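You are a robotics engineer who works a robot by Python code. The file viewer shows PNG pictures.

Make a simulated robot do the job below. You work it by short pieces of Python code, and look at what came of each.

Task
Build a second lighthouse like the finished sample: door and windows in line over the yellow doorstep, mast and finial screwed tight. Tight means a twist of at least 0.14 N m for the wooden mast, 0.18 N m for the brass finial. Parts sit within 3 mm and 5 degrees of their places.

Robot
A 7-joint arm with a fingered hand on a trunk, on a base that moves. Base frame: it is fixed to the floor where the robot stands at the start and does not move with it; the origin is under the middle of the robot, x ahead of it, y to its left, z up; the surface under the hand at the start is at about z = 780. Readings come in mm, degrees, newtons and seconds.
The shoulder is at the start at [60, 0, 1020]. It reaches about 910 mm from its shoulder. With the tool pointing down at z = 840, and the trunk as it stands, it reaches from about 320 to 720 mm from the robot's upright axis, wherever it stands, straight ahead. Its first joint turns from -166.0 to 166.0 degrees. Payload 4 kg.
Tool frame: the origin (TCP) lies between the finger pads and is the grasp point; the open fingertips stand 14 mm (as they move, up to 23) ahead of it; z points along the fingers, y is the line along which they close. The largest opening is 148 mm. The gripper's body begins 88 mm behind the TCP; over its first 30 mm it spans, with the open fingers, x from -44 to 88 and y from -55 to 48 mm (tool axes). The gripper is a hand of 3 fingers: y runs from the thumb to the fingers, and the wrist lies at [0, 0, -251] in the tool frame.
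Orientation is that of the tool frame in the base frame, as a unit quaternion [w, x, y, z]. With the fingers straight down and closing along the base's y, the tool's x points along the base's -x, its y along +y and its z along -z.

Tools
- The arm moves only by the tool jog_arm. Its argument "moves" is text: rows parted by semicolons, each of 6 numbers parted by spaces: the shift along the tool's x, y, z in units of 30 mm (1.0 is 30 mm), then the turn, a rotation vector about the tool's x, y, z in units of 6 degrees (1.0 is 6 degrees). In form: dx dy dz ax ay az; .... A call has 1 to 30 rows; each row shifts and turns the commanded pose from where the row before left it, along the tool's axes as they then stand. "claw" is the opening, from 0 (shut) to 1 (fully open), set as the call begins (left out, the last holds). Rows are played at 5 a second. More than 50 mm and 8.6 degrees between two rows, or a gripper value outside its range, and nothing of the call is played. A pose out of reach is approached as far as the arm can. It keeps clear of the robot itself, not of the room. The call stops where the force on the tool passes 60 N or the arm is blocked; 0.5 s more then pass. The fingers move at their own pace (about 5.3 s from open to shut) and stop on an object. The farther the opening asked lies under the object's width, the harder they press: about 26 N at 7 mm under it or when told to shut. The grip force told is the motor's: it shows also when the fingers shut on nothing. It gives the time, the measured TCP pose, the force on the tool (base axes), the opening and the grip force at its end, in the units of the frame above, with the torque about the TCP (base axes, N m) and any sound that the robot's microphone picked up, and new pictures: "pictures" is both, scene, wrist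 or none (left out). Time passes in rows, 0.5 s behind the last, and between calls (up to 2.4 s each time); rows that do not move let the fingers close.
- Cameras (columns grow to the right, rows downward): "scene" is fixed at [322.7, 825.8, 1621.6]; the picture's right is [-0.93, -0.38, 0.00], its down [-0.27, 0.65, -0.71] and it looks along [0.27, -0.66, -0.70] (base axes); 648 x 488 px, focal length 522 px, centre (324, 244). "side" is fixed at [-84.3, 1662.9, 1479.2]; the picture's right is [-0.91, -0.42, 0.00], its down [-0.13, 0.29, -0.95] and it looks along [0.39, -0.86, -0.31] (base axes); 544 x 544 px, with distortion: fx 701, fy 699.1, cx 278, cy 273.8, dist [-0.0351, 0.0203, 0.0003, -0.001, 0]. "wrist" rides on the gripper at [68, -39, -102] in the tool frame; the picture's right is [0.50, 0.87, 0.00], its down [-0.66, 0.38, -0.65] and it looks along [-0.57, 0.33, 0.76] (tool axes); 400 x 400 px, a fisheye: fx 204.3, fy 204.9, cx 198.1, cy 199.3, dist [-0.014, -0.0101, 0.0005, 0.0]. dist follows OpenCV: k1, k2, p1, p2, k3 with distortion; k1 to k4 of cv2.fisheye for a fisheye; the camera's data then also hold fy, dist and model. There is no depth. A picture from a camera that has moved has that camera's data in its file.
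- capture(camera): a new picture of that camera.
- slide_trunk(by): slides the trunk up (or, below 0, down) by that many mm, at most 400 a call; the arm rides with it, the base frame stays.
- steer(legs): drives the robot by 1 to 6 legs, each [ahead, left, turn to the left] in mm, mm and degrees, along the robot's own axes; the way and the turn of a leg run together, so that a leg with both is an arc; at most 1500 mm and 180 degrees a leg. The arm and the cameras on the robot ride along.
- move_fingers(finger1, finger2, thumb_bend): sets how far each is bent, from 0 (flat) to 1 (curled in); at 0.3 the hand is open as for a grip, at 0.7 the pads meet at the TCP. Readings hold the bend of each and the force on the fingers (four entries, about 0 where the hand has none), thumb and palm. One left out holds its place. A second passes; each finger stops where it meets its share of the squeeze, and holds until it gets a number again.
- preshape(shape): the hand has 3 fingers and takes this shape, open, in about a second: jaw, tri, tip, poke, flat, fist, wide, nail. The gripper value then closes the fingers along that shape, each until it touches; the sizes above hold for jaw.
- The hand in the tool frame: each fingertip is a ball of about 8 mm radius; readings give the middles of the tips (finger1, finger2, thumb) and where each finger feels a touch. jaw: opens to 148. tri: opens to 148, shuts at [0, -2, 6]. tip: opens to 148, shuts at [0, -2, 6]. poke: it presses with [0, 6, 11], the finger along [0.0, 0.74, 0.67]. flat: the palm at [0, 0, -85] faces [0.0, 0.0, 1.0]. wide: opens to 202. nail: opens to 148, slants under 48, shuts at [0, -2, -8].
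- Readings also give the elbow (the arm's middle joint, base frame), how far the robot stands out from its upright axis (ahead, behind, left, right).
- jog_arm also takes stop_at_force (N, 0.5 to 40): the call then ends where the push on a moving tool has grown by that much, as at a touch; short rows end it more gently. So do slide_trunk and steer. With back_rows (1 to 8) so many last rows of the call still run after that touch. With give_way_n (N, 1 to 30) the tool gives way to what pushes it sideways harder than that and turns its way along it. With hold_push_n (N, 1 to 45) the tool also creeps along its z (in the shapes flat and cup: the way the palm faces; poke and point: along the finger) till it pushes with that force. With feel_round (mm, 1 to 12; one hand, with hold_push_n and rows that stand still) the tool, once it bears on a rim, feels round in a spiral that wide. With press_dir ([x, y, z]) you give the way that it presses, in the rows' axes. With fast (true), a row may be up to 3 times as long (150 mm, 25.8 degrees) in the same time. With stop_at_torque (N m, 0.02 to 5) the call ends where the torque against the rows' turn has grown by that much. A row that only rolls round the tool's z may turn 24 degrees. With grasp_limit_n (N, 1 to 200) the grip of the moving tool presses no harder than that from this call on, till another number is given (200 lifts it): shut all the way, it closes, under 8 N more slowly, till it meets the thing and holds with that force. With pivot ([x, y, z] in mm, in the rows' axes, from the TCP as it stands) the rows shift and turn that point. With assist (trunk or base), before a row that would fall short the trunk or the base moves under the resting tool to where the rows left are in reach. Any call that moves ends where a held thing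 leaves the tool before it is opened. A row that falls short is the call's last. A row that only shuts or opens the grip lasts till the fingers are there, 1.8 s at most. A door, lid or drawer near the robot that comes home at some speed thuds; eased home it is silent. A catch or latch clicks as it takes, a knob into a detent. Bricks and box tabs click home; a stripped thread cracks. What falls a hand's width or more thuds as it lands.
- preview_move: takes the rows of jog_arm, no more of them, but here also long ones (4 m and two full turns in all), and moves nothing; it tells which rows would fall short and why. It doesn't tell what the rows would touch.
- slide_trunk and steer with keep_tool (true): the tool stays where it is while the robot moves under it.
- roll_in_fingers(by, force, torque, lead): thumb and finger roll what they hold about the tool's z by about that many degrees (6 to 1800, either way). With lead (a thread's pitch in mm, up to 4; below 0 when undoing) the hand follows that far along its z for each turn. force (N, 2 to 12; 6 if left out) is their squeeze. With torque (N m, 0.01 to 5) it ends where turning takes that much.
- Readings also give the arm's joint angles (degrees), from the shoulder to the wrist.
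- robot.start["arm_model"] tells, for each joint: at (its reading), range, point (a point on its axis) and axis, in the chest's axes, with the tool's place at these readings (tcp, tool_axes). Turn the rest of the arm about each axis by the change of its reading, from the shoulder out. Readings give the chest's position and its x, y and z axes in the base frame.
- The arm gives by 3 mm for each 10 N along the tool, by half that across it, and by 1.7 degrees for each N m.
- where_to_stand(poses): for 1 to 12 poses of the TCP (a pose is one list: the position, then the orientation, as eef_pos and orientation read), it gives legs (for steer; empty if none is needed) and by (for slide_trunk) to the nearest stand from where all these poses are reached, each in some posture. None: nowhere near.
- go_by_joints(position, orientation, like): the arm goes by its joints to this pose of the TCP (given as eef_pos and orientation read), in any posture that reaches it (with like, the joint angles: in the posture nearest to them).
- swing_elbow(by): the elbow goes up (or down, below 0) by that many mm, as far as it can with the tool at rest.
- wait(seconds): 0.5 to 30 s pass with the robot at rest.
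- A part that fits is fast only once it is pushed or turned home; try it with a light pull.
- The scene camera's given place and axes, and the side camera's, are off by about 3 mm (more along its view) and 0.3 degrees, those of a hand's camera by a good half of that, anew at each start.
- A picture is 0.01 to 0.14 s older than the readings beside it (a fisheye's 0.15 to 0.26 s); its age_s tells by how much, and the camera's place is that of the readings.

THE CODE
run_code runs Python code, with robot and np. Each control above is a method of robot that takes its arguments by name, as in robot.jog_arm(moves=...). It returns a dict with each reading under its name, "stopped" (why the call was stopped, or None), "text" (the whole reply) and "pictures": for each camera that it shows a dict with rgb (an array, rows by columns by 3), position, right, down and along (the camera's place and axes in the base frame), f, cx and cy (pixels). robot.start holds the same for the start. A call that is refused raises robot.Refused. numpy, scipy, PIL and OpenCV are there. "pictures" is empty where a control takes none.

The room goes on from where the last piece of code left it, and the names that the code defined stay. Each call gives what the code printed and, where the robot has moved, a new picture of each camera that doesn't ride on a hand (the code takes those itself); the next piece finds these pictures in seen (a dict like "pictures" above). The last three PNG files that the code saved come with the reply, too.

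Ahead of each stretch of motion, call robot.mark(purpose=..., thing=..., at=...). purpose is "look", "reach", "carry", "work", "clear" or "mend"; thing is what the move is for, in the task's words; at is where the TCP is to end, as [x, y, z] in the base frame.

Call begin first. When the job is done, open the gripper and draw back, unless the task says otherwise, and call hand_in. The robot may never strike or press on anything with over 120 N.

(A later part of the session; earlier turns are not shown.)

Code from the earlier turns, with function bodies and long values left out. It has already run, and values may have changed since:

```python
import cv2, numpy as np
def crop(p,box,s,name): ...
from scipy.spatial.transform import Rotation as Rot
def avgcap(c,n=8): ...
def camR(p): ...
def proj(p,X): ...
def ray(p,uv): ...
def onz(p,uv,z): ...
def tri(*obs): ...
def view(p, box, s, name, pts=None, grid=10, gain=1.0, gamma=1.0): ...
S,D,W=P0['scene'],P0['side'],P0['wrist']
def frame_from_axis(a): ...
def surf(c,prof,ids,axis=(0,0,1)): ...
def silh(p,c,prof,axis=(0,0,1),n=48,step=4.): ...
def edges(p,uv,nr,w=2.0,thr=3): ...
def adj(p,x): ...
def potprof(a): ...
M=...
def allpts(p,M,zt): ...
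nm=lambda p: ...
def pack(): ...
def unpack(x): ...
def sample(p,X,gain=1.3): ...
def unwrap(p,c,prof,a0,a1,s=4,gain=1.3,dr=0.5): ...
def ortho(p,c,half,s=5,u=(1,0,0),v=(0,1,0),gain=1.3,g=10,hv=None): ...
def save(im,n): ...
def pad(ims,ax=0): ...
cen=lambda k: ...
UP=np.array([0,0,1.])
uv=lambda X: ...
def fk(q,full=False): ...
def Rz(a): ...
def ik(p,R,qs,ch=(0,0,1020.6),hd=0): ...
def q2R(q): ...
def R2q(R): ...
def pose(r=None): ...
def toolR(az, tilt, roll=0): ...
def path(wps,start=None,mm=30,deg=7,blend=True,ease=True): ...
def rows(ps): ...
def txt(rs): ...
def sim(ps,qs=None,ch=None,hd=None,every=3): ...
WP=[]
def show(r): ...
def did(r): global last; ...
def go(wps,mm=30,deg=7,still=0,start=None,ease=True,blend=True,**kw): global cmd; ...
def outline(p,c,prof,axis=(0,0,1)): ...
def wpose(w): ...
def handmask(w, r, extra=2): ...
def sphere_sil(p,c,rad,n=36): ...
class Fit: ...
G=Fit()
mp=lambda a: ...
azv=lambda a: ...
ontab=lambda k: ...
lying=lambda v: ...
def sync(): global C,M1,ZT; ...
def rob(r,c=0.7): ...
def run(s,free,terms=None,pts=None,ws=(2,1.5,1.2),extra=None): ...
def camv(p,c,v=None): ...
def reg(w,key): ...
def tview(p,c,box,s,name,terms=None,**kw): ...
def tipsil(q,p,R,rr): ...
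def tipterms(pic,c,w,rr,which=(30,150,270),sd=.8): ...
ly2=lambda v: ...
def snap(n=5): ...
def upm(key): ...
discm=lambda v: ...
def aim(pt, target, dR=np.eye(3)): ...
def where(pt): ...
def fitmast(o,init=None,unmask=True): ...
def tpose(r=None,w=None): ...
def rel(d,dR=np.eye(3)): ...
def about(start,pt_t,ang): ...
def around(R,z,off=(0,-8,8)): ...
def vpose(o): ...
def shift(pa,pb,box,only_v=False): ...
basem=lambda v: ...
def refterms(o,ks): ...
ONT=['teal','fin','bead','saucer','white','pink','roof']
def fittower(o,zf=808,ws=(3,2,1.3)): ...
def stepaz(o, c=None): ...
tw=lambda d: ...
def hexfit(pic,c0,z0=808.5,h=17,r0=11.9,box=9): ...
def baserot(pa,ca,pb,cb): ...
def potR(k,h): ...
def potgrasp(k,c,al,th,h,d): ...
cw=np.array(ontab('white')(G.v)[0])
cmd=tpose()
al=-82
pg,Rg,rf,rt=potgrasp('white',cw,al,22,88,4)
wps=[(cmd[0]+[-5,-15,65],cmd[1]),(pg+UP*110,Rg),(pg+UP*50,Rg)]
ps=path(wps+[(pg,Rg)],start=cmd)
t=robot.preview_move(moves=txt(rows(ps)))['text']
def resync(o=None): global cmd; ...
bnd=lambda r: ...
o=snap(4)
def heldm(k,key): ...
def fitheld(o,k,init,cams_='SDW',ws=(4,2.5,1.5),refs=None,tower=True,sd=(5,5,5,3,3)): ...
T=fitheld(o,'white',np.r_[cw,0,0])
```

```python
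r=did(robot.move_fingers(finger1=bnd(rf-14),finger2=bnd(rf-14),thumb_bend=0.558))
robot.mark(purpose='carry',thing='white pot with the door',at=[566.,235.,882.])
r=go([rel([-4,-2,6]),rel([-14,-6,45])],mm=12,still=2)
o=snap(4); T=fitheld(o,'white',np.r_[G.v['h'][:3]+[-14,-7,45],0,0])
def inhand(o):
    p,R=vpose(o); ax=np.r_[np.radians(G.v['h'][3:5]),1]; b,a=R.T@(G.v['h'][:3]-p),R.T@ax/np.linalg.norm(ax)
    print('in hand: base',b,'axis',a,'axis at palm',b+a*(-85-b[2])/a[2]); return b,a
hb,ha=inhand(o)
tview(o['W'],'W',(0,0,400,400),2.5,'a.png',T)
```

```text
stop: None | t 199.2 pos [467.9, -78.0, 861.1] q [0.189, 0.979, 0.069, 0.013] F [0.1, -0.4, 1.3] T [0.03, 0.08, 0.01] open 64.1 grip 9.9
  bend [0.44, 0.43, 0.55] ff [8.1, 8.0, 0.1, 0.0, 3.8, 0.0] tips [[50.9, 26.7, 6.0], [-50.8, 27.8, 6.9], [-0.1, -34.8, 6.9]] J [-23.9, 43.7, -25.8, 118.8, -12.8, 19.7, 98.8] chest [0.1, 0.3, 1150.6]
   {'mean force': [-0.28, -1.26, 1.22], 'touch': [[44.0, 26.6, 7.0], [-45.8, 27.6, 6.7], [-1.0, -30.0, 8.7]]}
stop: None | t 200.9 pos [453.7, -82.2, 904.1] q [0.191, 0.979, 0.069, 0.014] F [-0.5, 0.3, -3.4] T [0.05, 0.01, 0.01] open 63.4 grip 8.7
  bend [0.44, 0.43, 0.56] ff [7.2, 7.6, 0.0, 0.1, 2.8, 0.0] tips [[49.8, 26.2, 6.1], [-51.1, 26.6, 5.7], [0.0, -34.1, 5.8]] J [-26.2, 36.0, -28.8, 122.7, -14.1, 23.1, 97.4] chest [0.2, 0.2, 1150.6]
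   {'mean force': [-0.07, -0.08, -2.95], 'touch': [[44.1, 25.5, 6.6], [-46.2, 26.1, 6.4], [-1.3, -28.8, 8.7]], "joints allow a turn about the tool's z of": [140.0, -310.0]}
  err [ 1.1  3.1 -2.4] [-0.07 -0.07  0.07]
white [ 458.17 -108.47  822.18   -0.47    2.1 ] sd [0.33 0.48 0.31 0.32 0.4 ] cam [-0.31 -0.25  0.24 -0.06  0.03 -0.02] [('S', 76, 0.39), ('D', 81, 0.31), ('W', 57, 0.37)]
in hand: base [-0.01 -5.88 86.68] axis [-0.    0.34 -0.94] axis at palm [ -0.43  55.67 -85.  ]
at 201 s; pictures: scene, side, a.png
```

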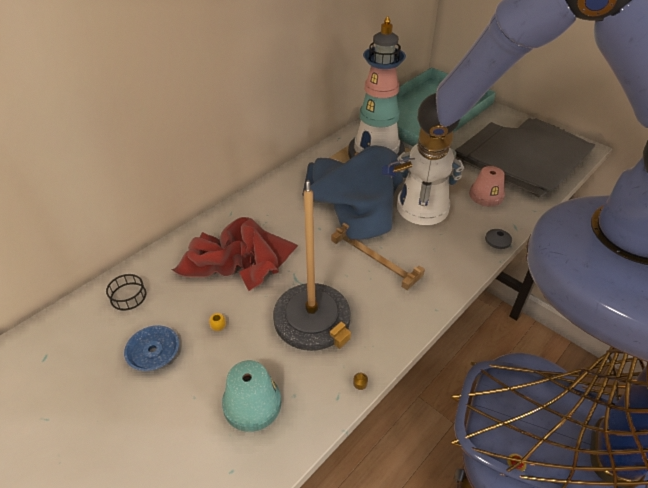

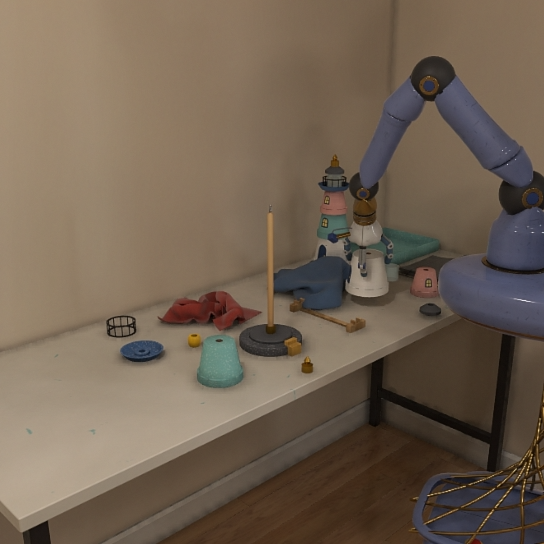

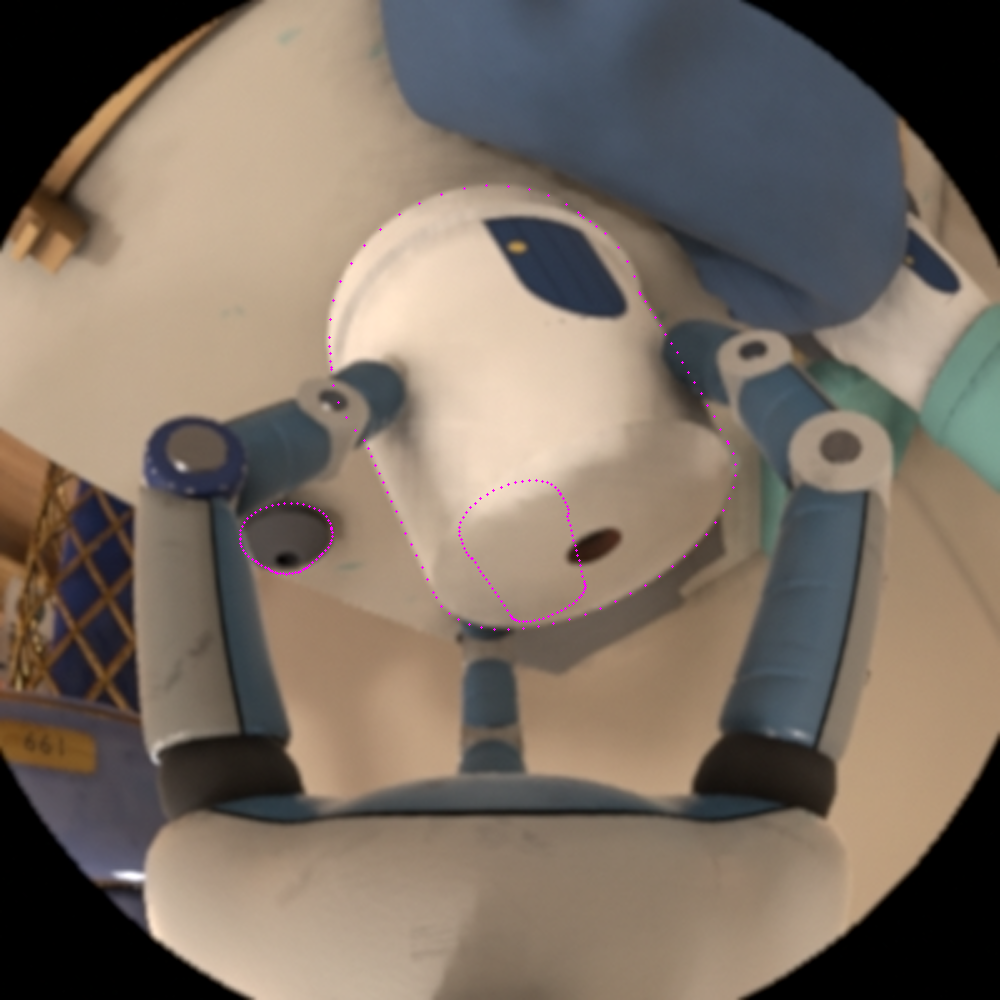

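```python
ONT.remove('white'); resync(o); MC=np.array([583.3,253.8]); STEP=159.6
def align(R,a):
    v=R@a; ax=np.cross(v,UP); return Rot.from_rotvec(ax/np.linalg.norm(ax)*np.arcsin(np.linalg.norm(ax))).as_matrix()@R
Rl=Rot.from_matrix([align(cmd[1],ha),cmd[1]]).mean().as_matrix(); ht=hb+ha*G.v['white'][-1]
at=lambda pt,X,R:(np.array(X,float)-R@pt,R)
dz=STEP-30
wps=[at(ht,[475,-35,1090],Rz(40)@Rl),at(ht,[540,140,1246],Rz(100)@Rl),at(ht,[*MC,1240],Rz(dz)@Rl),at(ht,[*MC,1137],Rz(dz)@Rl)]
ps=path(wps,start=cmd,mm=28); q=sim(ps,every=4); t=robot.preview_move(moves=txt(rows(ps)[:30]))['text']; print(len(ps),t)
print([ (round(np.linalg.norm((p+R@hb)[:2]-MC)),round((p+R@hb)[2])) for p,R in ps])
```

```text
0 [454. -82. 905.] [-26.  36. -29. 123. -14.  23.  97.] 0.0 elbow [ 269.   83. 1404.]
4 [455. -54. 996.] [-29.  18. -28. 127. -23.  30.  83.] 0.0 elbow [ 184.   50. 1462.]
8 [ 460.   -5. 1093.] [-30.   2. -23. 124. -21.  40.  56.] 0.0 elbow [ 105.   10. 1486.]
12 [ 483.   57. 1180.] [-33.  -2. -21. 112. -10.  51.  26.] 0.0 elbow [  86.    1. 1488.]
16 [ 519.  135. 1225.] [-33.   5. -19.  96.   3.  59.  -5.] 0.0 elbow [ 120.   26. 1483.]
20 [ 564.  231. 1220.] [-30.  19. -13.  78.  14.  64. -27.] 0.0 elbow [ 190.   67. 1456.]
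24 [ 567.  237. 1129.] [-28.  23. -10.  89.  17.  51. -37.] 0.0 elbow [ 208.   73. 1447.]
25 [ 567.  237. 1116.] [-28.  24. -10.  90.  18.  49. -37.] 0.0 elbow [ 211.   75. 1445.]
26 every row is in reach
fingertips at the last pose, as now bent (base frame): [[548.0, 288.0, 1119.0], [623.0, 222.0, 1119.0], [547.0, 214.0, 1098.0]]
[(383, 822), (380, 836), (371, 862), (361, 888), (350, 914), (338, 939), (323, 963), (308, 987), (292, 1009), (274, 1033), (256, 1055), (236, 1077), (215, 1097), (191, 1115), (167, 1129), (143, 1139), (118, 1141), (89, 1141), (60, 1140), (31, 1139), (6, 1137), (2, 1128), (2, 1101), (2, 1074), (2, 1046), (2, 1032)]
at 201 s; pictures: scene, side
```

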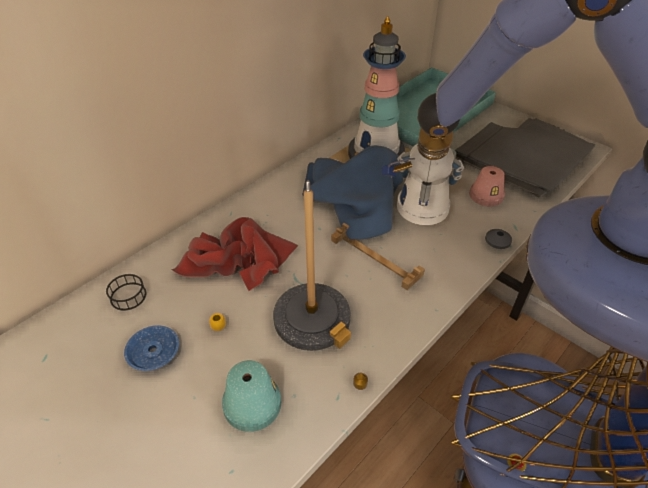

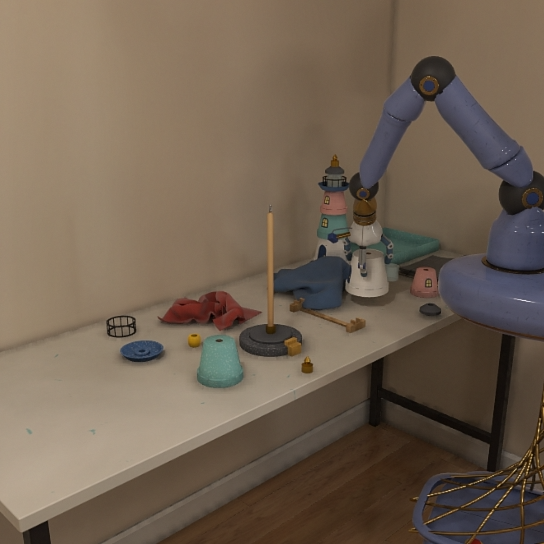

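```python
wps=[at(ht,[475,-35,1090],Rz(40)@Rl),at(ht,[540,140,1250],Rz(100)@Rl),at(ht,[*MC,1240],Rz(dz)@Rl),at(ht,[*MC,1139],Rz(dz)@Rl)]
r=go(wps,mm=28)
def predh(o):
    p,R=wpose(o['W']); a=R@ha; return np.r_[p+R@hb,np.degrees(a[:2]/a[2])]
def holem(k,rad,key='h'):
    def m(v):
        a=np.r_[np.radians(v[key][3:5]),1]; return v[key][:3]+a/np.linalg.norm(a)*v[k][-1],[(rad,0),(rad,.01)],a
    return m
def fitheld(o,k,init=None,cams_='SDW',ws=(4,2.5,1.5),refs=None,sd=(5,5,5,3,3),more=()):
    G.par('h',predh(o) if init is None else init,list(sd))
    T=[dict(p=o[c],c=c,m=heldm(k,'h')) for c in cams_]+list(more)
    # references in the wrist picture, outside the held thing
    q=camv(o['W'],'W'); U=proj(q,outline(q,*heldm(k,'h')(G.v))); hull=cv2.convexHull(U.astype(np.float32))
    out=lambda ids,u,nr:np.array([cv2.pointPolygonTest(hull,(float(a),float(b)),True)<-4 for a,b in u],bool)
    T+=[dict(t,sel=out) for t in refterms(o,[x for x in (ONT if refs is None else refs) if x!=k])]
    G.run(['h',o['W']['key']],T,[],ws=ws); c,pr,a=heldm(k,'h')(G.v)
    print(k,G.v['h'],'top',c+a/np.linalg.norm(a)*pr[-1][1],'cam',G.v[o['W']['key']],G.rms[:4]); return T
o=snap(4); T=fitheld(o,'white'); hb,ha=inhand(o)
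def three(o,T,X,hw=45,s=6):
    tview(o['W'],'W',(0,0,400,400),2.5,'a.png',T); ims=[]
    for c in 'SD':
        u=proj(o[c],X)[0].round().astype(int); ims.append(tview(o[c],c,(u[0]-hw,max(0,u[1]-hw),u[0]+hw,u[1]+hw),s,None,T,gain=1.3))
    save(pad(ims,1),'b.png')
three(o,T,[*MC,1130],60,5)
```

```text
stop: None | t 206.3 pos [566.1, 234.4, 1117.2] q [0.068, 0.355, 0.918, 0.164] F [0.5, 0.1, -2.7] T [-0.09, 0.06, -0.02] open 62.3 grip 7.9
  bend [0.44, 0.43, 0.56] ff [7.1, 7.5, 0.0, 0.0, 2.4, 0.0] tips [[49.8, 26.2, 6.1], [-51.1, 26.6, 5.7], [0.0, -34.1, 5.8]] J [-27.9, 23.2, -9.0, 90.1, 16.4, 49.5, -36.3] chest [0.2, 0.5, 1150.6]
   {'touch': [[43.6, 24.6, 6.9], [-45.9, 26.1, 6.5], [-1.1, -27.6, 8.6]], "joints allow a turn about the tool's z of": [230.0, -190.0]}
  err [-1.3 -2.3 -0.4] [-0.59 -0.06 -0.01]
white [ 584.94  256.37 1034.16   -2.34   -2.1 ] top [ 580.68  252.54 1138.53] cam [ 0.73 -0.53  0.47  0.06 -0.09 -0.15] [('S', 87, 0.47), ('D', 91, 0.24), ('W', 56, 0.51), ('W', 78, 0.34)]
in hand: base [ 0.69 -3.28 88.26] axis [-0.    0.3  -0.95] axis at palm [ -0.01  50.84 -85.  ]
at 206 s; pictures: scene, side, a.png, b.png
```

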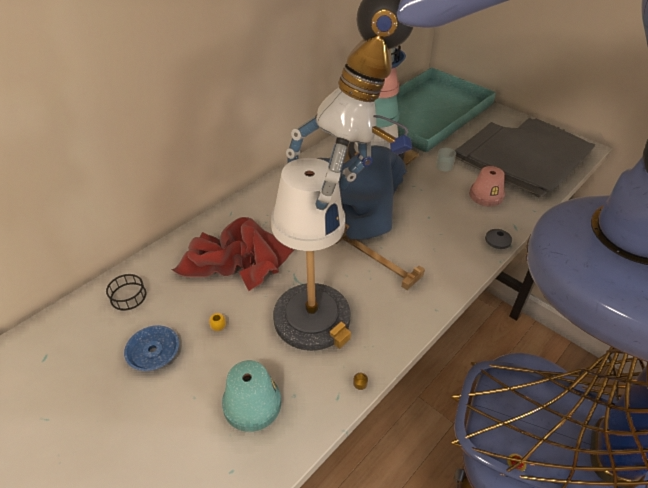

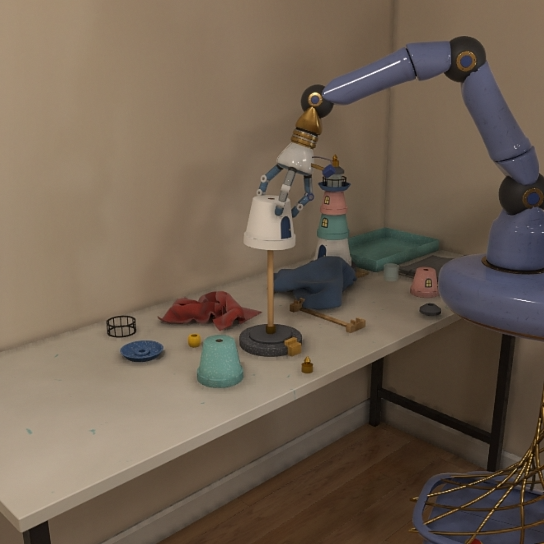

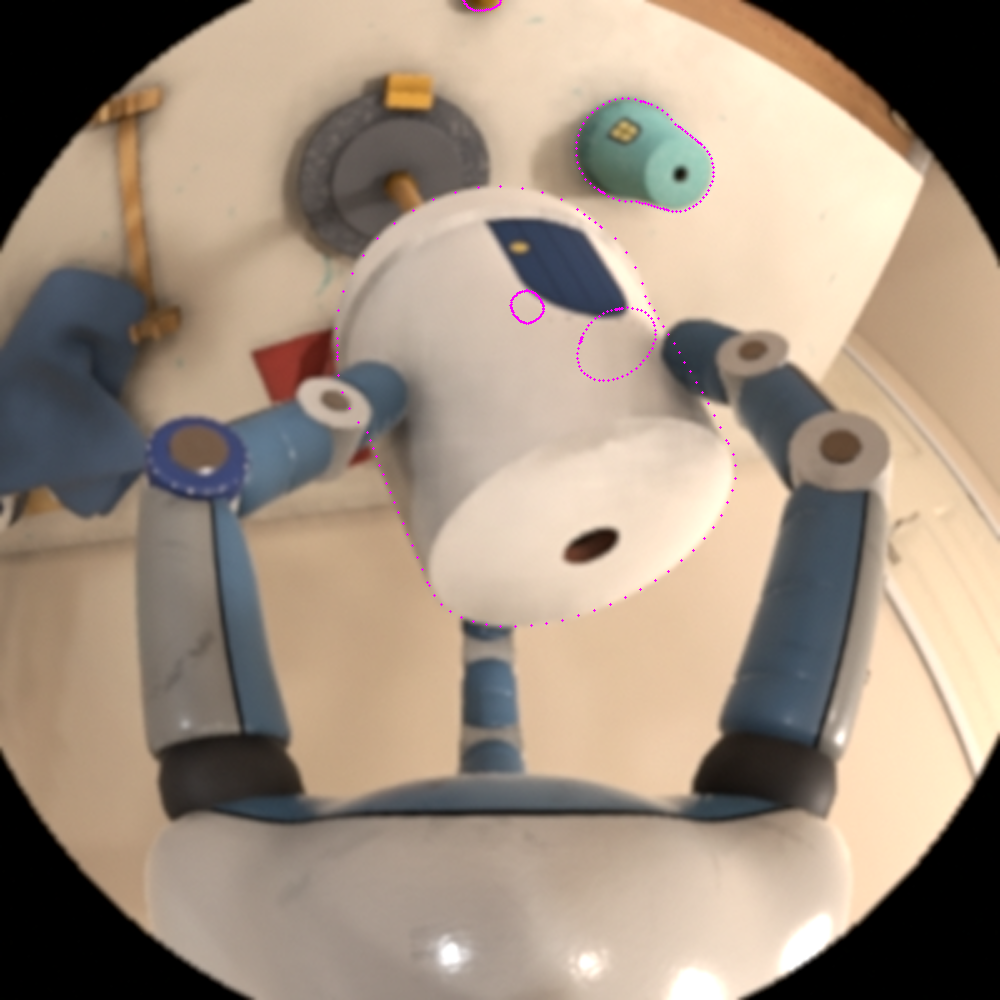

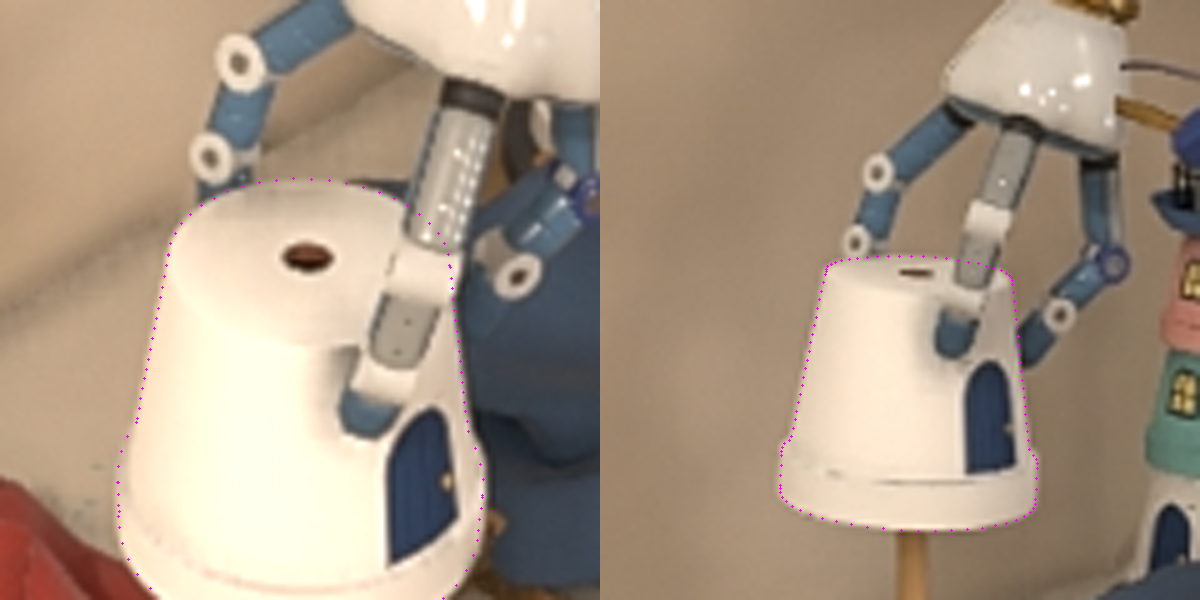

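```python
resync(o); ht=hb+ha*G.v['white'][-1]; print(where(ht)); MT=np.array([582.8,253.7])
r=go([at(ht,[*MT,1132],cmd[1]),at(ht,[*MT,1116],cmd[1])],mm=6,stop_at_force=3)
o=snap(4); T=fitheld(o,'white',more=[dict(p=o[c],c=c,m=holem('white',8),sd=.5,nomask=1) for c in 'SW']); print(where(ht))
ims=[]
for c,hw in (('W',20),('S',10),('D',10)):
    q=camv(o[c],c); u=proj(q,[*MT,1118])[0].round().astype(int); ims.append(view(q,(u[0]-hw,u[1]-hw,u[0]+hw,u[1]+hw),240/hw,None,[outline(q,*holem('white',8)(G.v)),outline(q,holem('white',8)(G.v)[0],[(3,0),(3,7)])],grid=0))
save(pad(ims,1),'a.png')
```

```text
[ 580.39  251.62 1138.34]
stop: None | t 207.8 pos [567.5, 237.0, 1093.5] q [0.067, 0.356, 0.917, 0.169] F [-0.5, -0.2, -2.4] T [-0.06, 0.09, -0.01] open 62.3 grip 8.5
  bend [0.44, 0.43, 0.56] ff [7.1, 7.4, 0.0, 0.1, 2.3, 0.1] tips [[49.8, 26.2, 6.1], [-51.1, 26.6, 5.7], [0.0, -34.1, 5.8]] J [-27.1, 24.7, -8.1, 92.2, 17.7, 45.8, -37.8] chest [0.4, 0.4, 1150.6]
   {'touch': [[44.2, 24.3, 7.1], [-46.2, 25.9, 7.3], [-0.9, -28.0, 9.4]], "joints allow a turn about the tool's z of": [240.0, -190.0]}
  err [-0.8 -0.  -2. ] [ 0.63 -0.07 -0.15]
white [ 586.    259.46 1011.24   -1.15   -2.98] top [ 583.91  254.04 1115.61] cam [ 0.69 -0.1   0.41  0.15 -0.15 -0.19] [('S', 91, 0.49), ('D', 91, 0.34), ('W', 50, 0.38), ('S', 21, 0.55)]
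[ 581.75  253.45 1114.84]
at 208 s; pictures: scene, side, a.png
```

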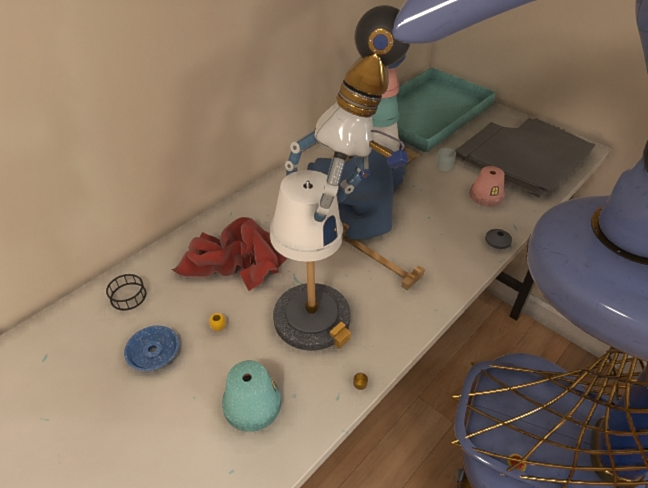

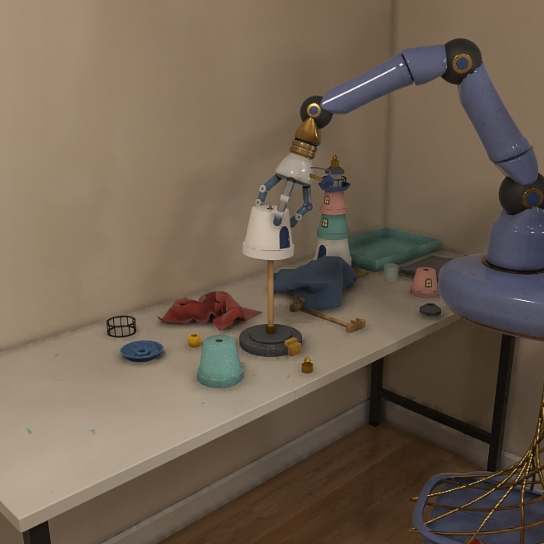

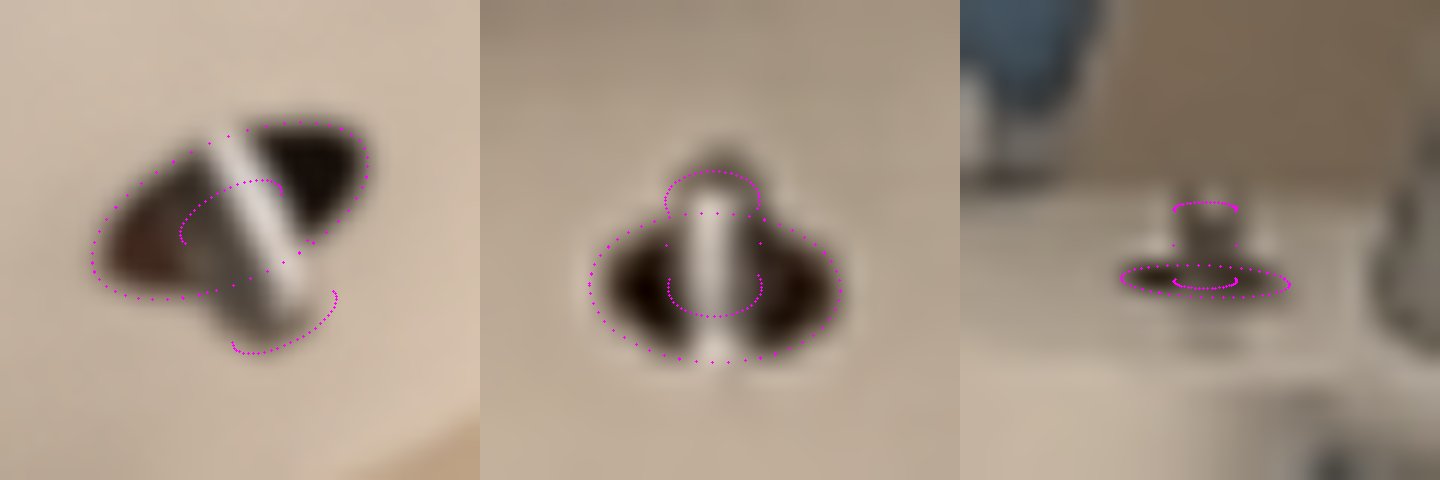

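```python
resync(o); hb,ha=inhand(o); ht=hb+ha*(G.v['white'][-1]-3); H=cmd[0]+cmd[1]@ht; print(H)
def lean(R,d): return R@Rot.from_rotvec([-np.radians(d),0,0]).as_matrix()
Rb=cmd[1]; print(np.degrees(np.arccos(-lean(Rb,2)[2,2])),np.degrees(np.arccos(-Rb[2,2])))
r=go([at(ht,H-UP*20,Rb),at(ht,H-UP*70,lean(Rb,2)),at(ht,H-UP*105,lean(Rb,2)),at(ht,H-UP*188+[.3,0,0],Rb)],mm=7,stop_at_force=4)
o=snap(4); T=fitheld(o,'white'); hb2,ha2=inhand(o); three(o,T,[*MC,900],60,5)
```

```text
in hand: base [ 0.98 -3.23 88.2 ] axis [-0.03  0.31 -0.95] axis at palm [ -3.66  53.17 -85.  ]
[ 584.03  253.87 1112.38]
22.917943162250637 20.918094211501064
stop: None | t 216.0 pos [568.9, 236.6, 907.3] q [0.066, 0.355, 0.917, 0.169] F [-0.3, 0.4, -3.3] T [-0.07, 0.03, 0.05] open 62.3 grip 8.9
  bend [0.44, 0.43, 0.56] ff [7.3, 7.4, 0.0, 0.0, 2.6, 0.1] tips [[49.8, 26.2, 6.1], [-51.1, 26.6, 5.7], [0.0, -34.1, 5.8]] J [-20.9, 42.3, -0.1, 100.2, 27.2, 20.7, -51.0] chest [0.3, 0.4, 1150.9]
   {'touch': [[43.9, 24.9, 7.2], [-45.7, 24.7, 6.9], [-0.8, -27.9, 9.2]], "joints allow a turn about the tool's z of": [250.0, -190.0]}
  err [ 1.4 -1.   0.8] [0.13 0.16 0.03]
white [587.33 259.03 822.99  -1.68  -2.99] top [584.27 253.58 927.33] cam [ 0.91 -0.39  0.73 -0.01 -0.11 -0.05] [('S', 86, 0.49), ('D', 91, 0.32), ('W', 53, 0.54), ('W', 92, 0.18)]
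in hand: base [ 0.86 -3.23 88.7 ] axis [-0.01  0.3  -0.95] axis at palm [ -1.84  51.52 -85.  ]
at 216 s; pictures: scene, side, a.png, b.png
```

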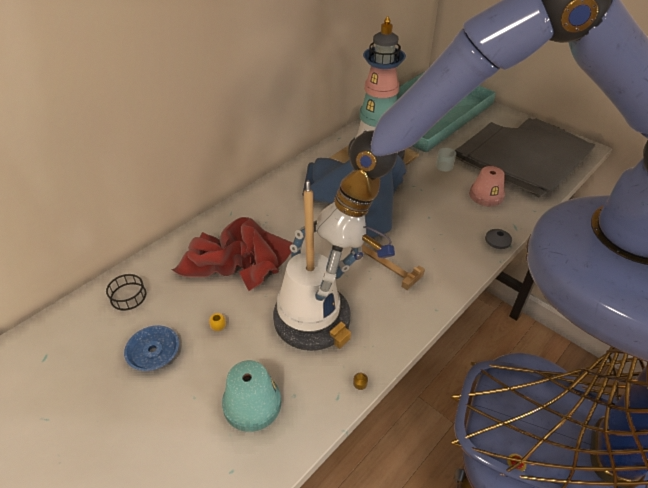

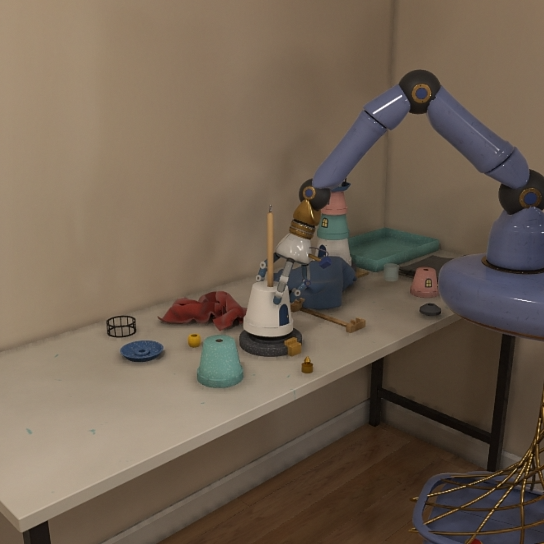

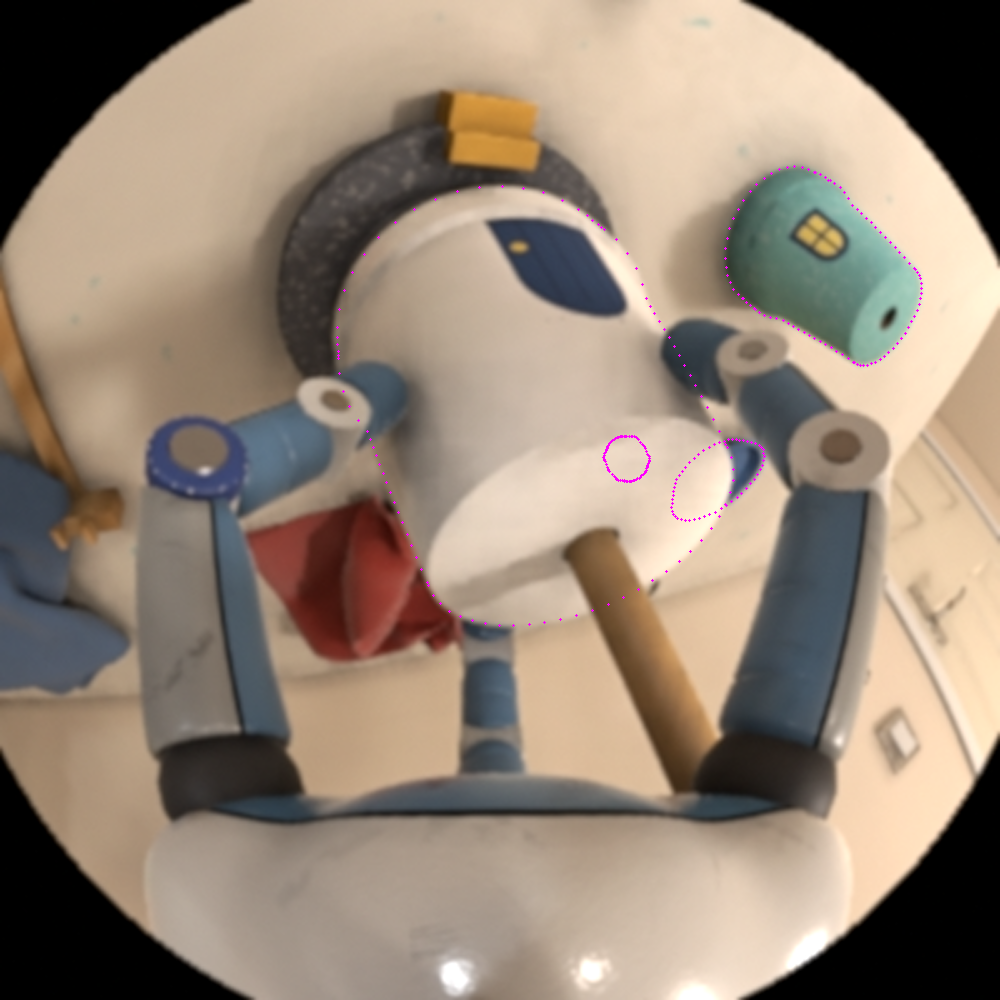

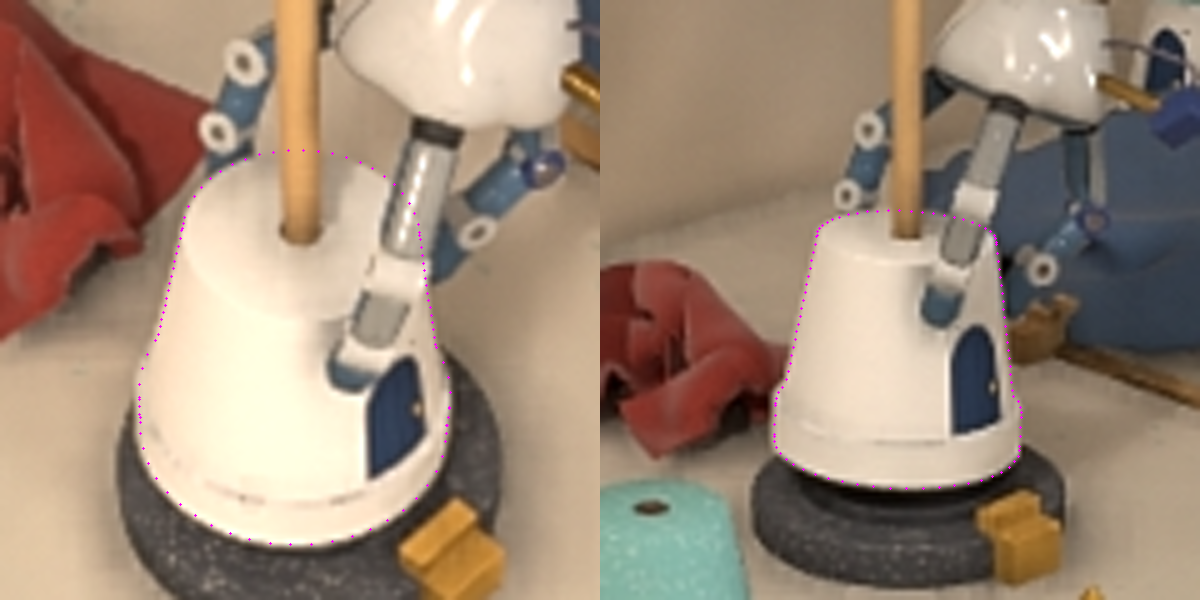

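```python
def unwrap2(q,c,prof,ax,a0,a1,s=5,gain=1.2,dr=.3):
    prof=np.array(prof); az=np.radians(np.arange(a0,a1,1/s)); zz=np.arange(prof[-1,1],0,-1/3); r=np.interp(zz,prof[:,1],prof[:,0])+dr
    X=np.array(c)+np.stack([r[:,None]*np.cos(az),r[:,None]*np.sin(az),zz[:,None]+0*az],-1)@frame_from_axis(ax).T
    im=sample(q,X,gain); raw=im.astype(float).copy()
    for a in range(a0,a1,10):
        cv2.line(im,(int((a-a0)*s),0),(int((a-a0)*s),14),(255,0,0),1); cv2.putText(im,str(a),(int((a-a0)*s)-10,26),0,.36,(255,0,0),1)
    return im,raw,np.degrees(az),zz
def markaz(o,k,m,a0=110,a1=210,cs='SDW',name='b.png'):
    ims=[];out=[]
    for c in cs:
        im,raw,az,zz=unwrap2(camv(o[c],c),*m,a0,a1)
        if k=='white': y=-raw[(zz>48)&(zz<60)].mean((0,2)); y-=np.percentile(y,45)
        else:
            band=(zz>(38 if k=='teal' else 34))&(zz<(56 if k=='teal' else 50)); y=(raw[band][...,1]-raw[band][...,2]).mean(0) if k=='pink' else (raw[band][...,0]-raw[band][...,2]).mean(0); y-=np.percentile(y,45)
        i=np.flatnonzero(y>y.max()*.5); out.append((round(float((az[i[0]]+az[i[-1]])/2),1),round(float(az[i[-1]]-az[i[0]]),1)))
        x=int((STEP-a0)*5); cv2.line(im,(x,30),(x,im.shape[0]),(255,0,255),1); ims.append(im)
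    save(pad(ims,1),name); return out
print(markaz(o,'white',heldm('white','h')(G.v)),stepaz(o))
save(ortho(camv(o['W'],'W'),[*G.v['b2'],807],100,5,u=azv(STEP-90),v=azv(STEP)),'a.png')
```

```text
[(159.5, 32.2), (159.1, 32.2), (160.4, 32.4)] [160.0, 157.9]
at 216 s; pictures: b.png, a.png
```

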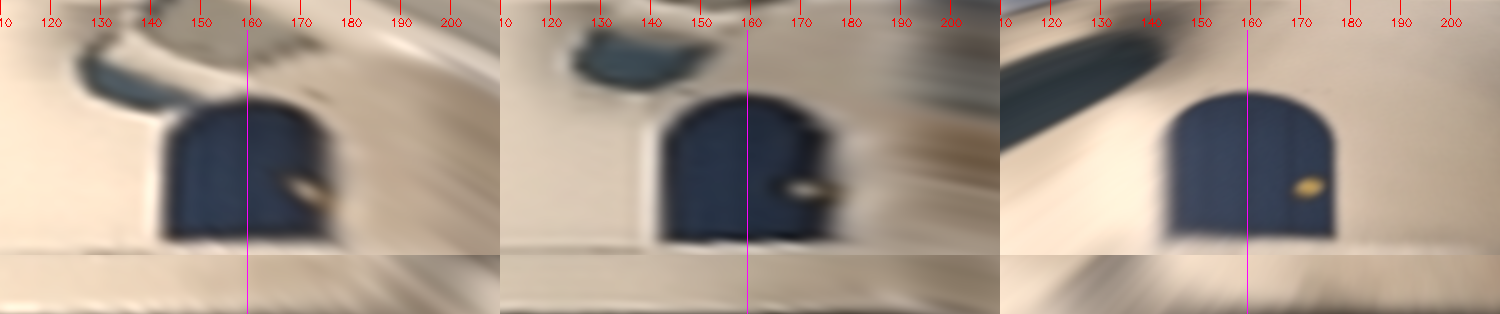

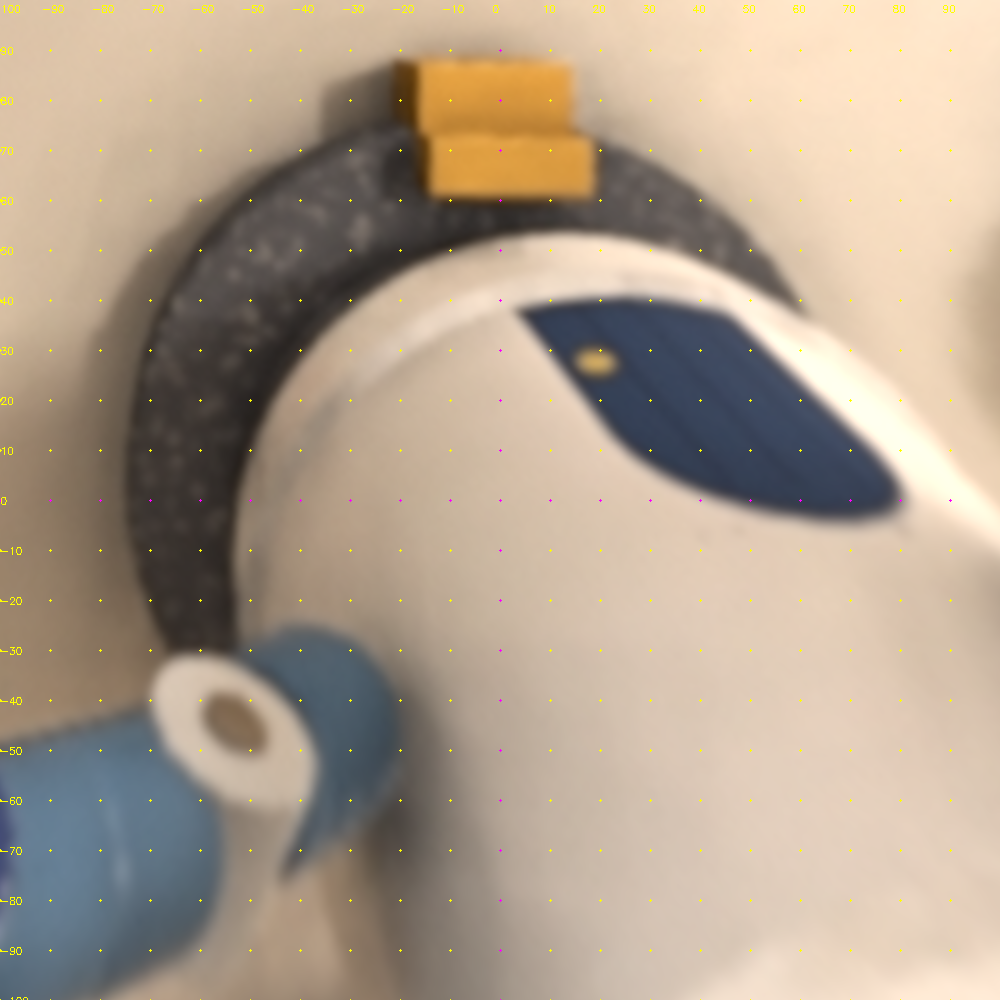

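```python
resync(o); hb,ha=inhand(o); ht=hb+ha*(G.v['white'][-1]-3)
Rl=align(cmd[1],ha); cmd=(vpose(o)[0],cmd[1])
r=go([at(ht,[583.4,253.5,815+101.5],Rl)],mm=3,deg=1.2,stop_at_force=4)
o=snap(4); T=fitheld(o,'white'); hb2,ha2=inhand(o); three(o,T,[*MC,880],60,5)
```

```text
in hand: base [ 0.86 -3.23 88.7 ] axis [-0.01  0.3  -0.95] axis at palm [ -1.84  51.52 -85.  ]
stop: None | t 217.1 pos [565.9, 235.3, 899.7] q [0.063, 0.355, 0.923, 0.136] F [0.2, -0.7, -3.2] T [-0.06, 0.06, -0.02] open 62.3 grip 8.8
  bend [0.44, 0.43, 0.56] ff [7.3, 7.5, 0.0, 0.0, 2.5, 0.0] tips [[49.8, 26.2, 6.1], [-51.1, 26.6, 5.7], [0.0, -34.1, 5.8]] J [-25.7, 43.6, -5.0, 97.9, 24.5, 24.3, -46.6] chest [0.4, 0.6, 1150.9]
   {'touch': [[44.2, 24.4, 6.9], [-46.1, 24.5, 6.6], [-1.2, -27.6, 9.1]], "joints allow a turn about the tool's z of": [250.0, -190.0]}
  err [-1.4 -1.  -0.8] [-0.41 -0.01 -0.11]
white [583.24 253.02 815.12  -0.48  -0.05] top [582.36 252.93 919.64] cam [ 1.29  0.45 -0.68  0.04 -0.28 -0.26] [('S', 83, 0.37), ('D', 99, 0.26), ('W', 47, 0.57), ('W', 88, 0.26)]
in hand: base [ 0.91 -3.78 89.84] axis [-0.01  0.29 -0.96] axis at palm [ -1.08  49.82 -85.  ]
at 217 s; pictures: scene, side, a.png, b.png
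```

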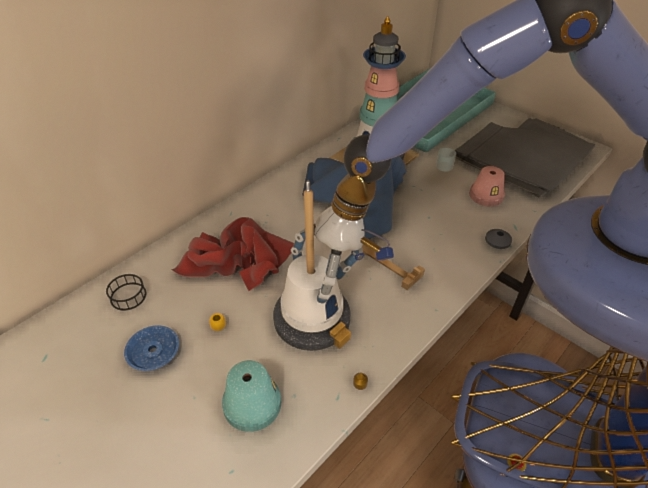

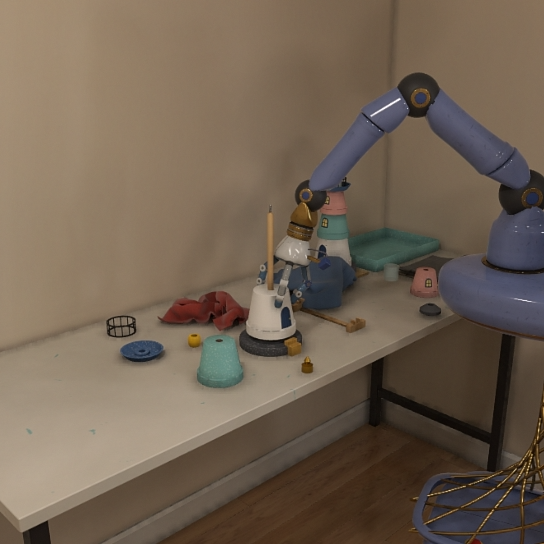

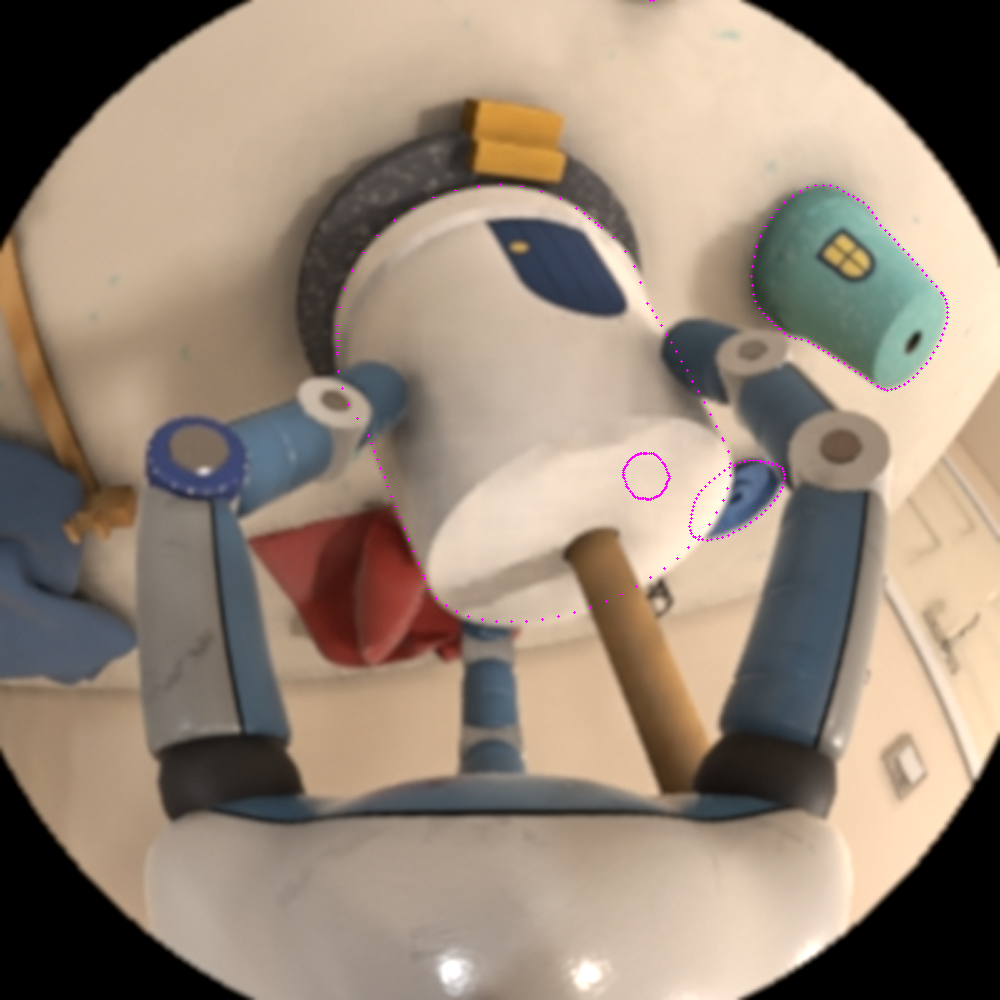

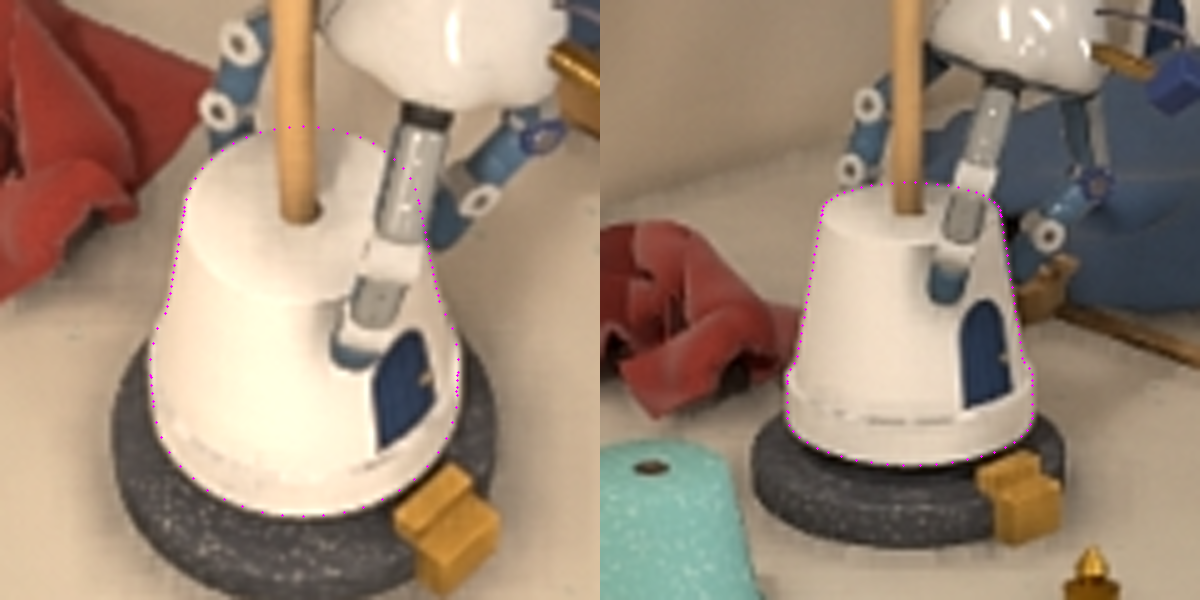

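```python
r=go([rel([.5,.4,-3]),rel([.5,.4,-19])],mm=2.5,ease=False,stop_at_force=3.5)
o=snap(4); T=fitheld(o,'white'); print(markaz(o,'white',heldm('white','h')(G.v),name='c.png')); three(o,T,[*MC,860],60,5)
```

```text
stop: stopped in row 8: the force on the tool changed by as much as was asked; the commanded pose now lies on the row's line, as far along as the tool got | t 219.3 pos [567.8, 235.6, 886.2] q [0.062, 0.355, 0.923, 0.138] F [-0.7, -1.4, -1.7] T [0.04, 0.13, 0.01] open 62.3 grip 9.2
  bend [0.44, 0.43, 0.56] ff [7.9, 7.8, 0.0, 0.0, 2.7, 0.1] tips [[49.8, 26.2, 6.1], [-51.6, 26.6, 6.2], [0.0, -34.1, 5.8]] J [-24.9, 45.4, -4.0, 97.4, 24.8, 22.9, -47.2] chest [0.2, 0.4, 1150.9]
   {'touch': [[43.9, 24.7, 6.1], [-46.5, 24.8, 7.2], [-0.2, -28.1, 8.0]], "joints allow a turn about the tool's z of": [250.0, -190.0], 'stopped in row 8': "the force on the tool changed by as much as was asked; the commanded pose now lies on the row's line, as far along as the tool got"}
white [583.56 254.15 801.08   0.25  -0.34] top [584.02 253.54 905.6 ] cam [ 0.59 -0.21  0.57 -0.   -0.09 -0.02] [('S', 81, 0.38), ('D', 88, 0.29), ('W', 54, 0.6), ('W', 94, 0.27)]
[(159.5, 32.2), (159.6, 32.8), (160.2, 32.4)]
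at 219 s; pictures: scene, side, c.png, a.png, b.png
```

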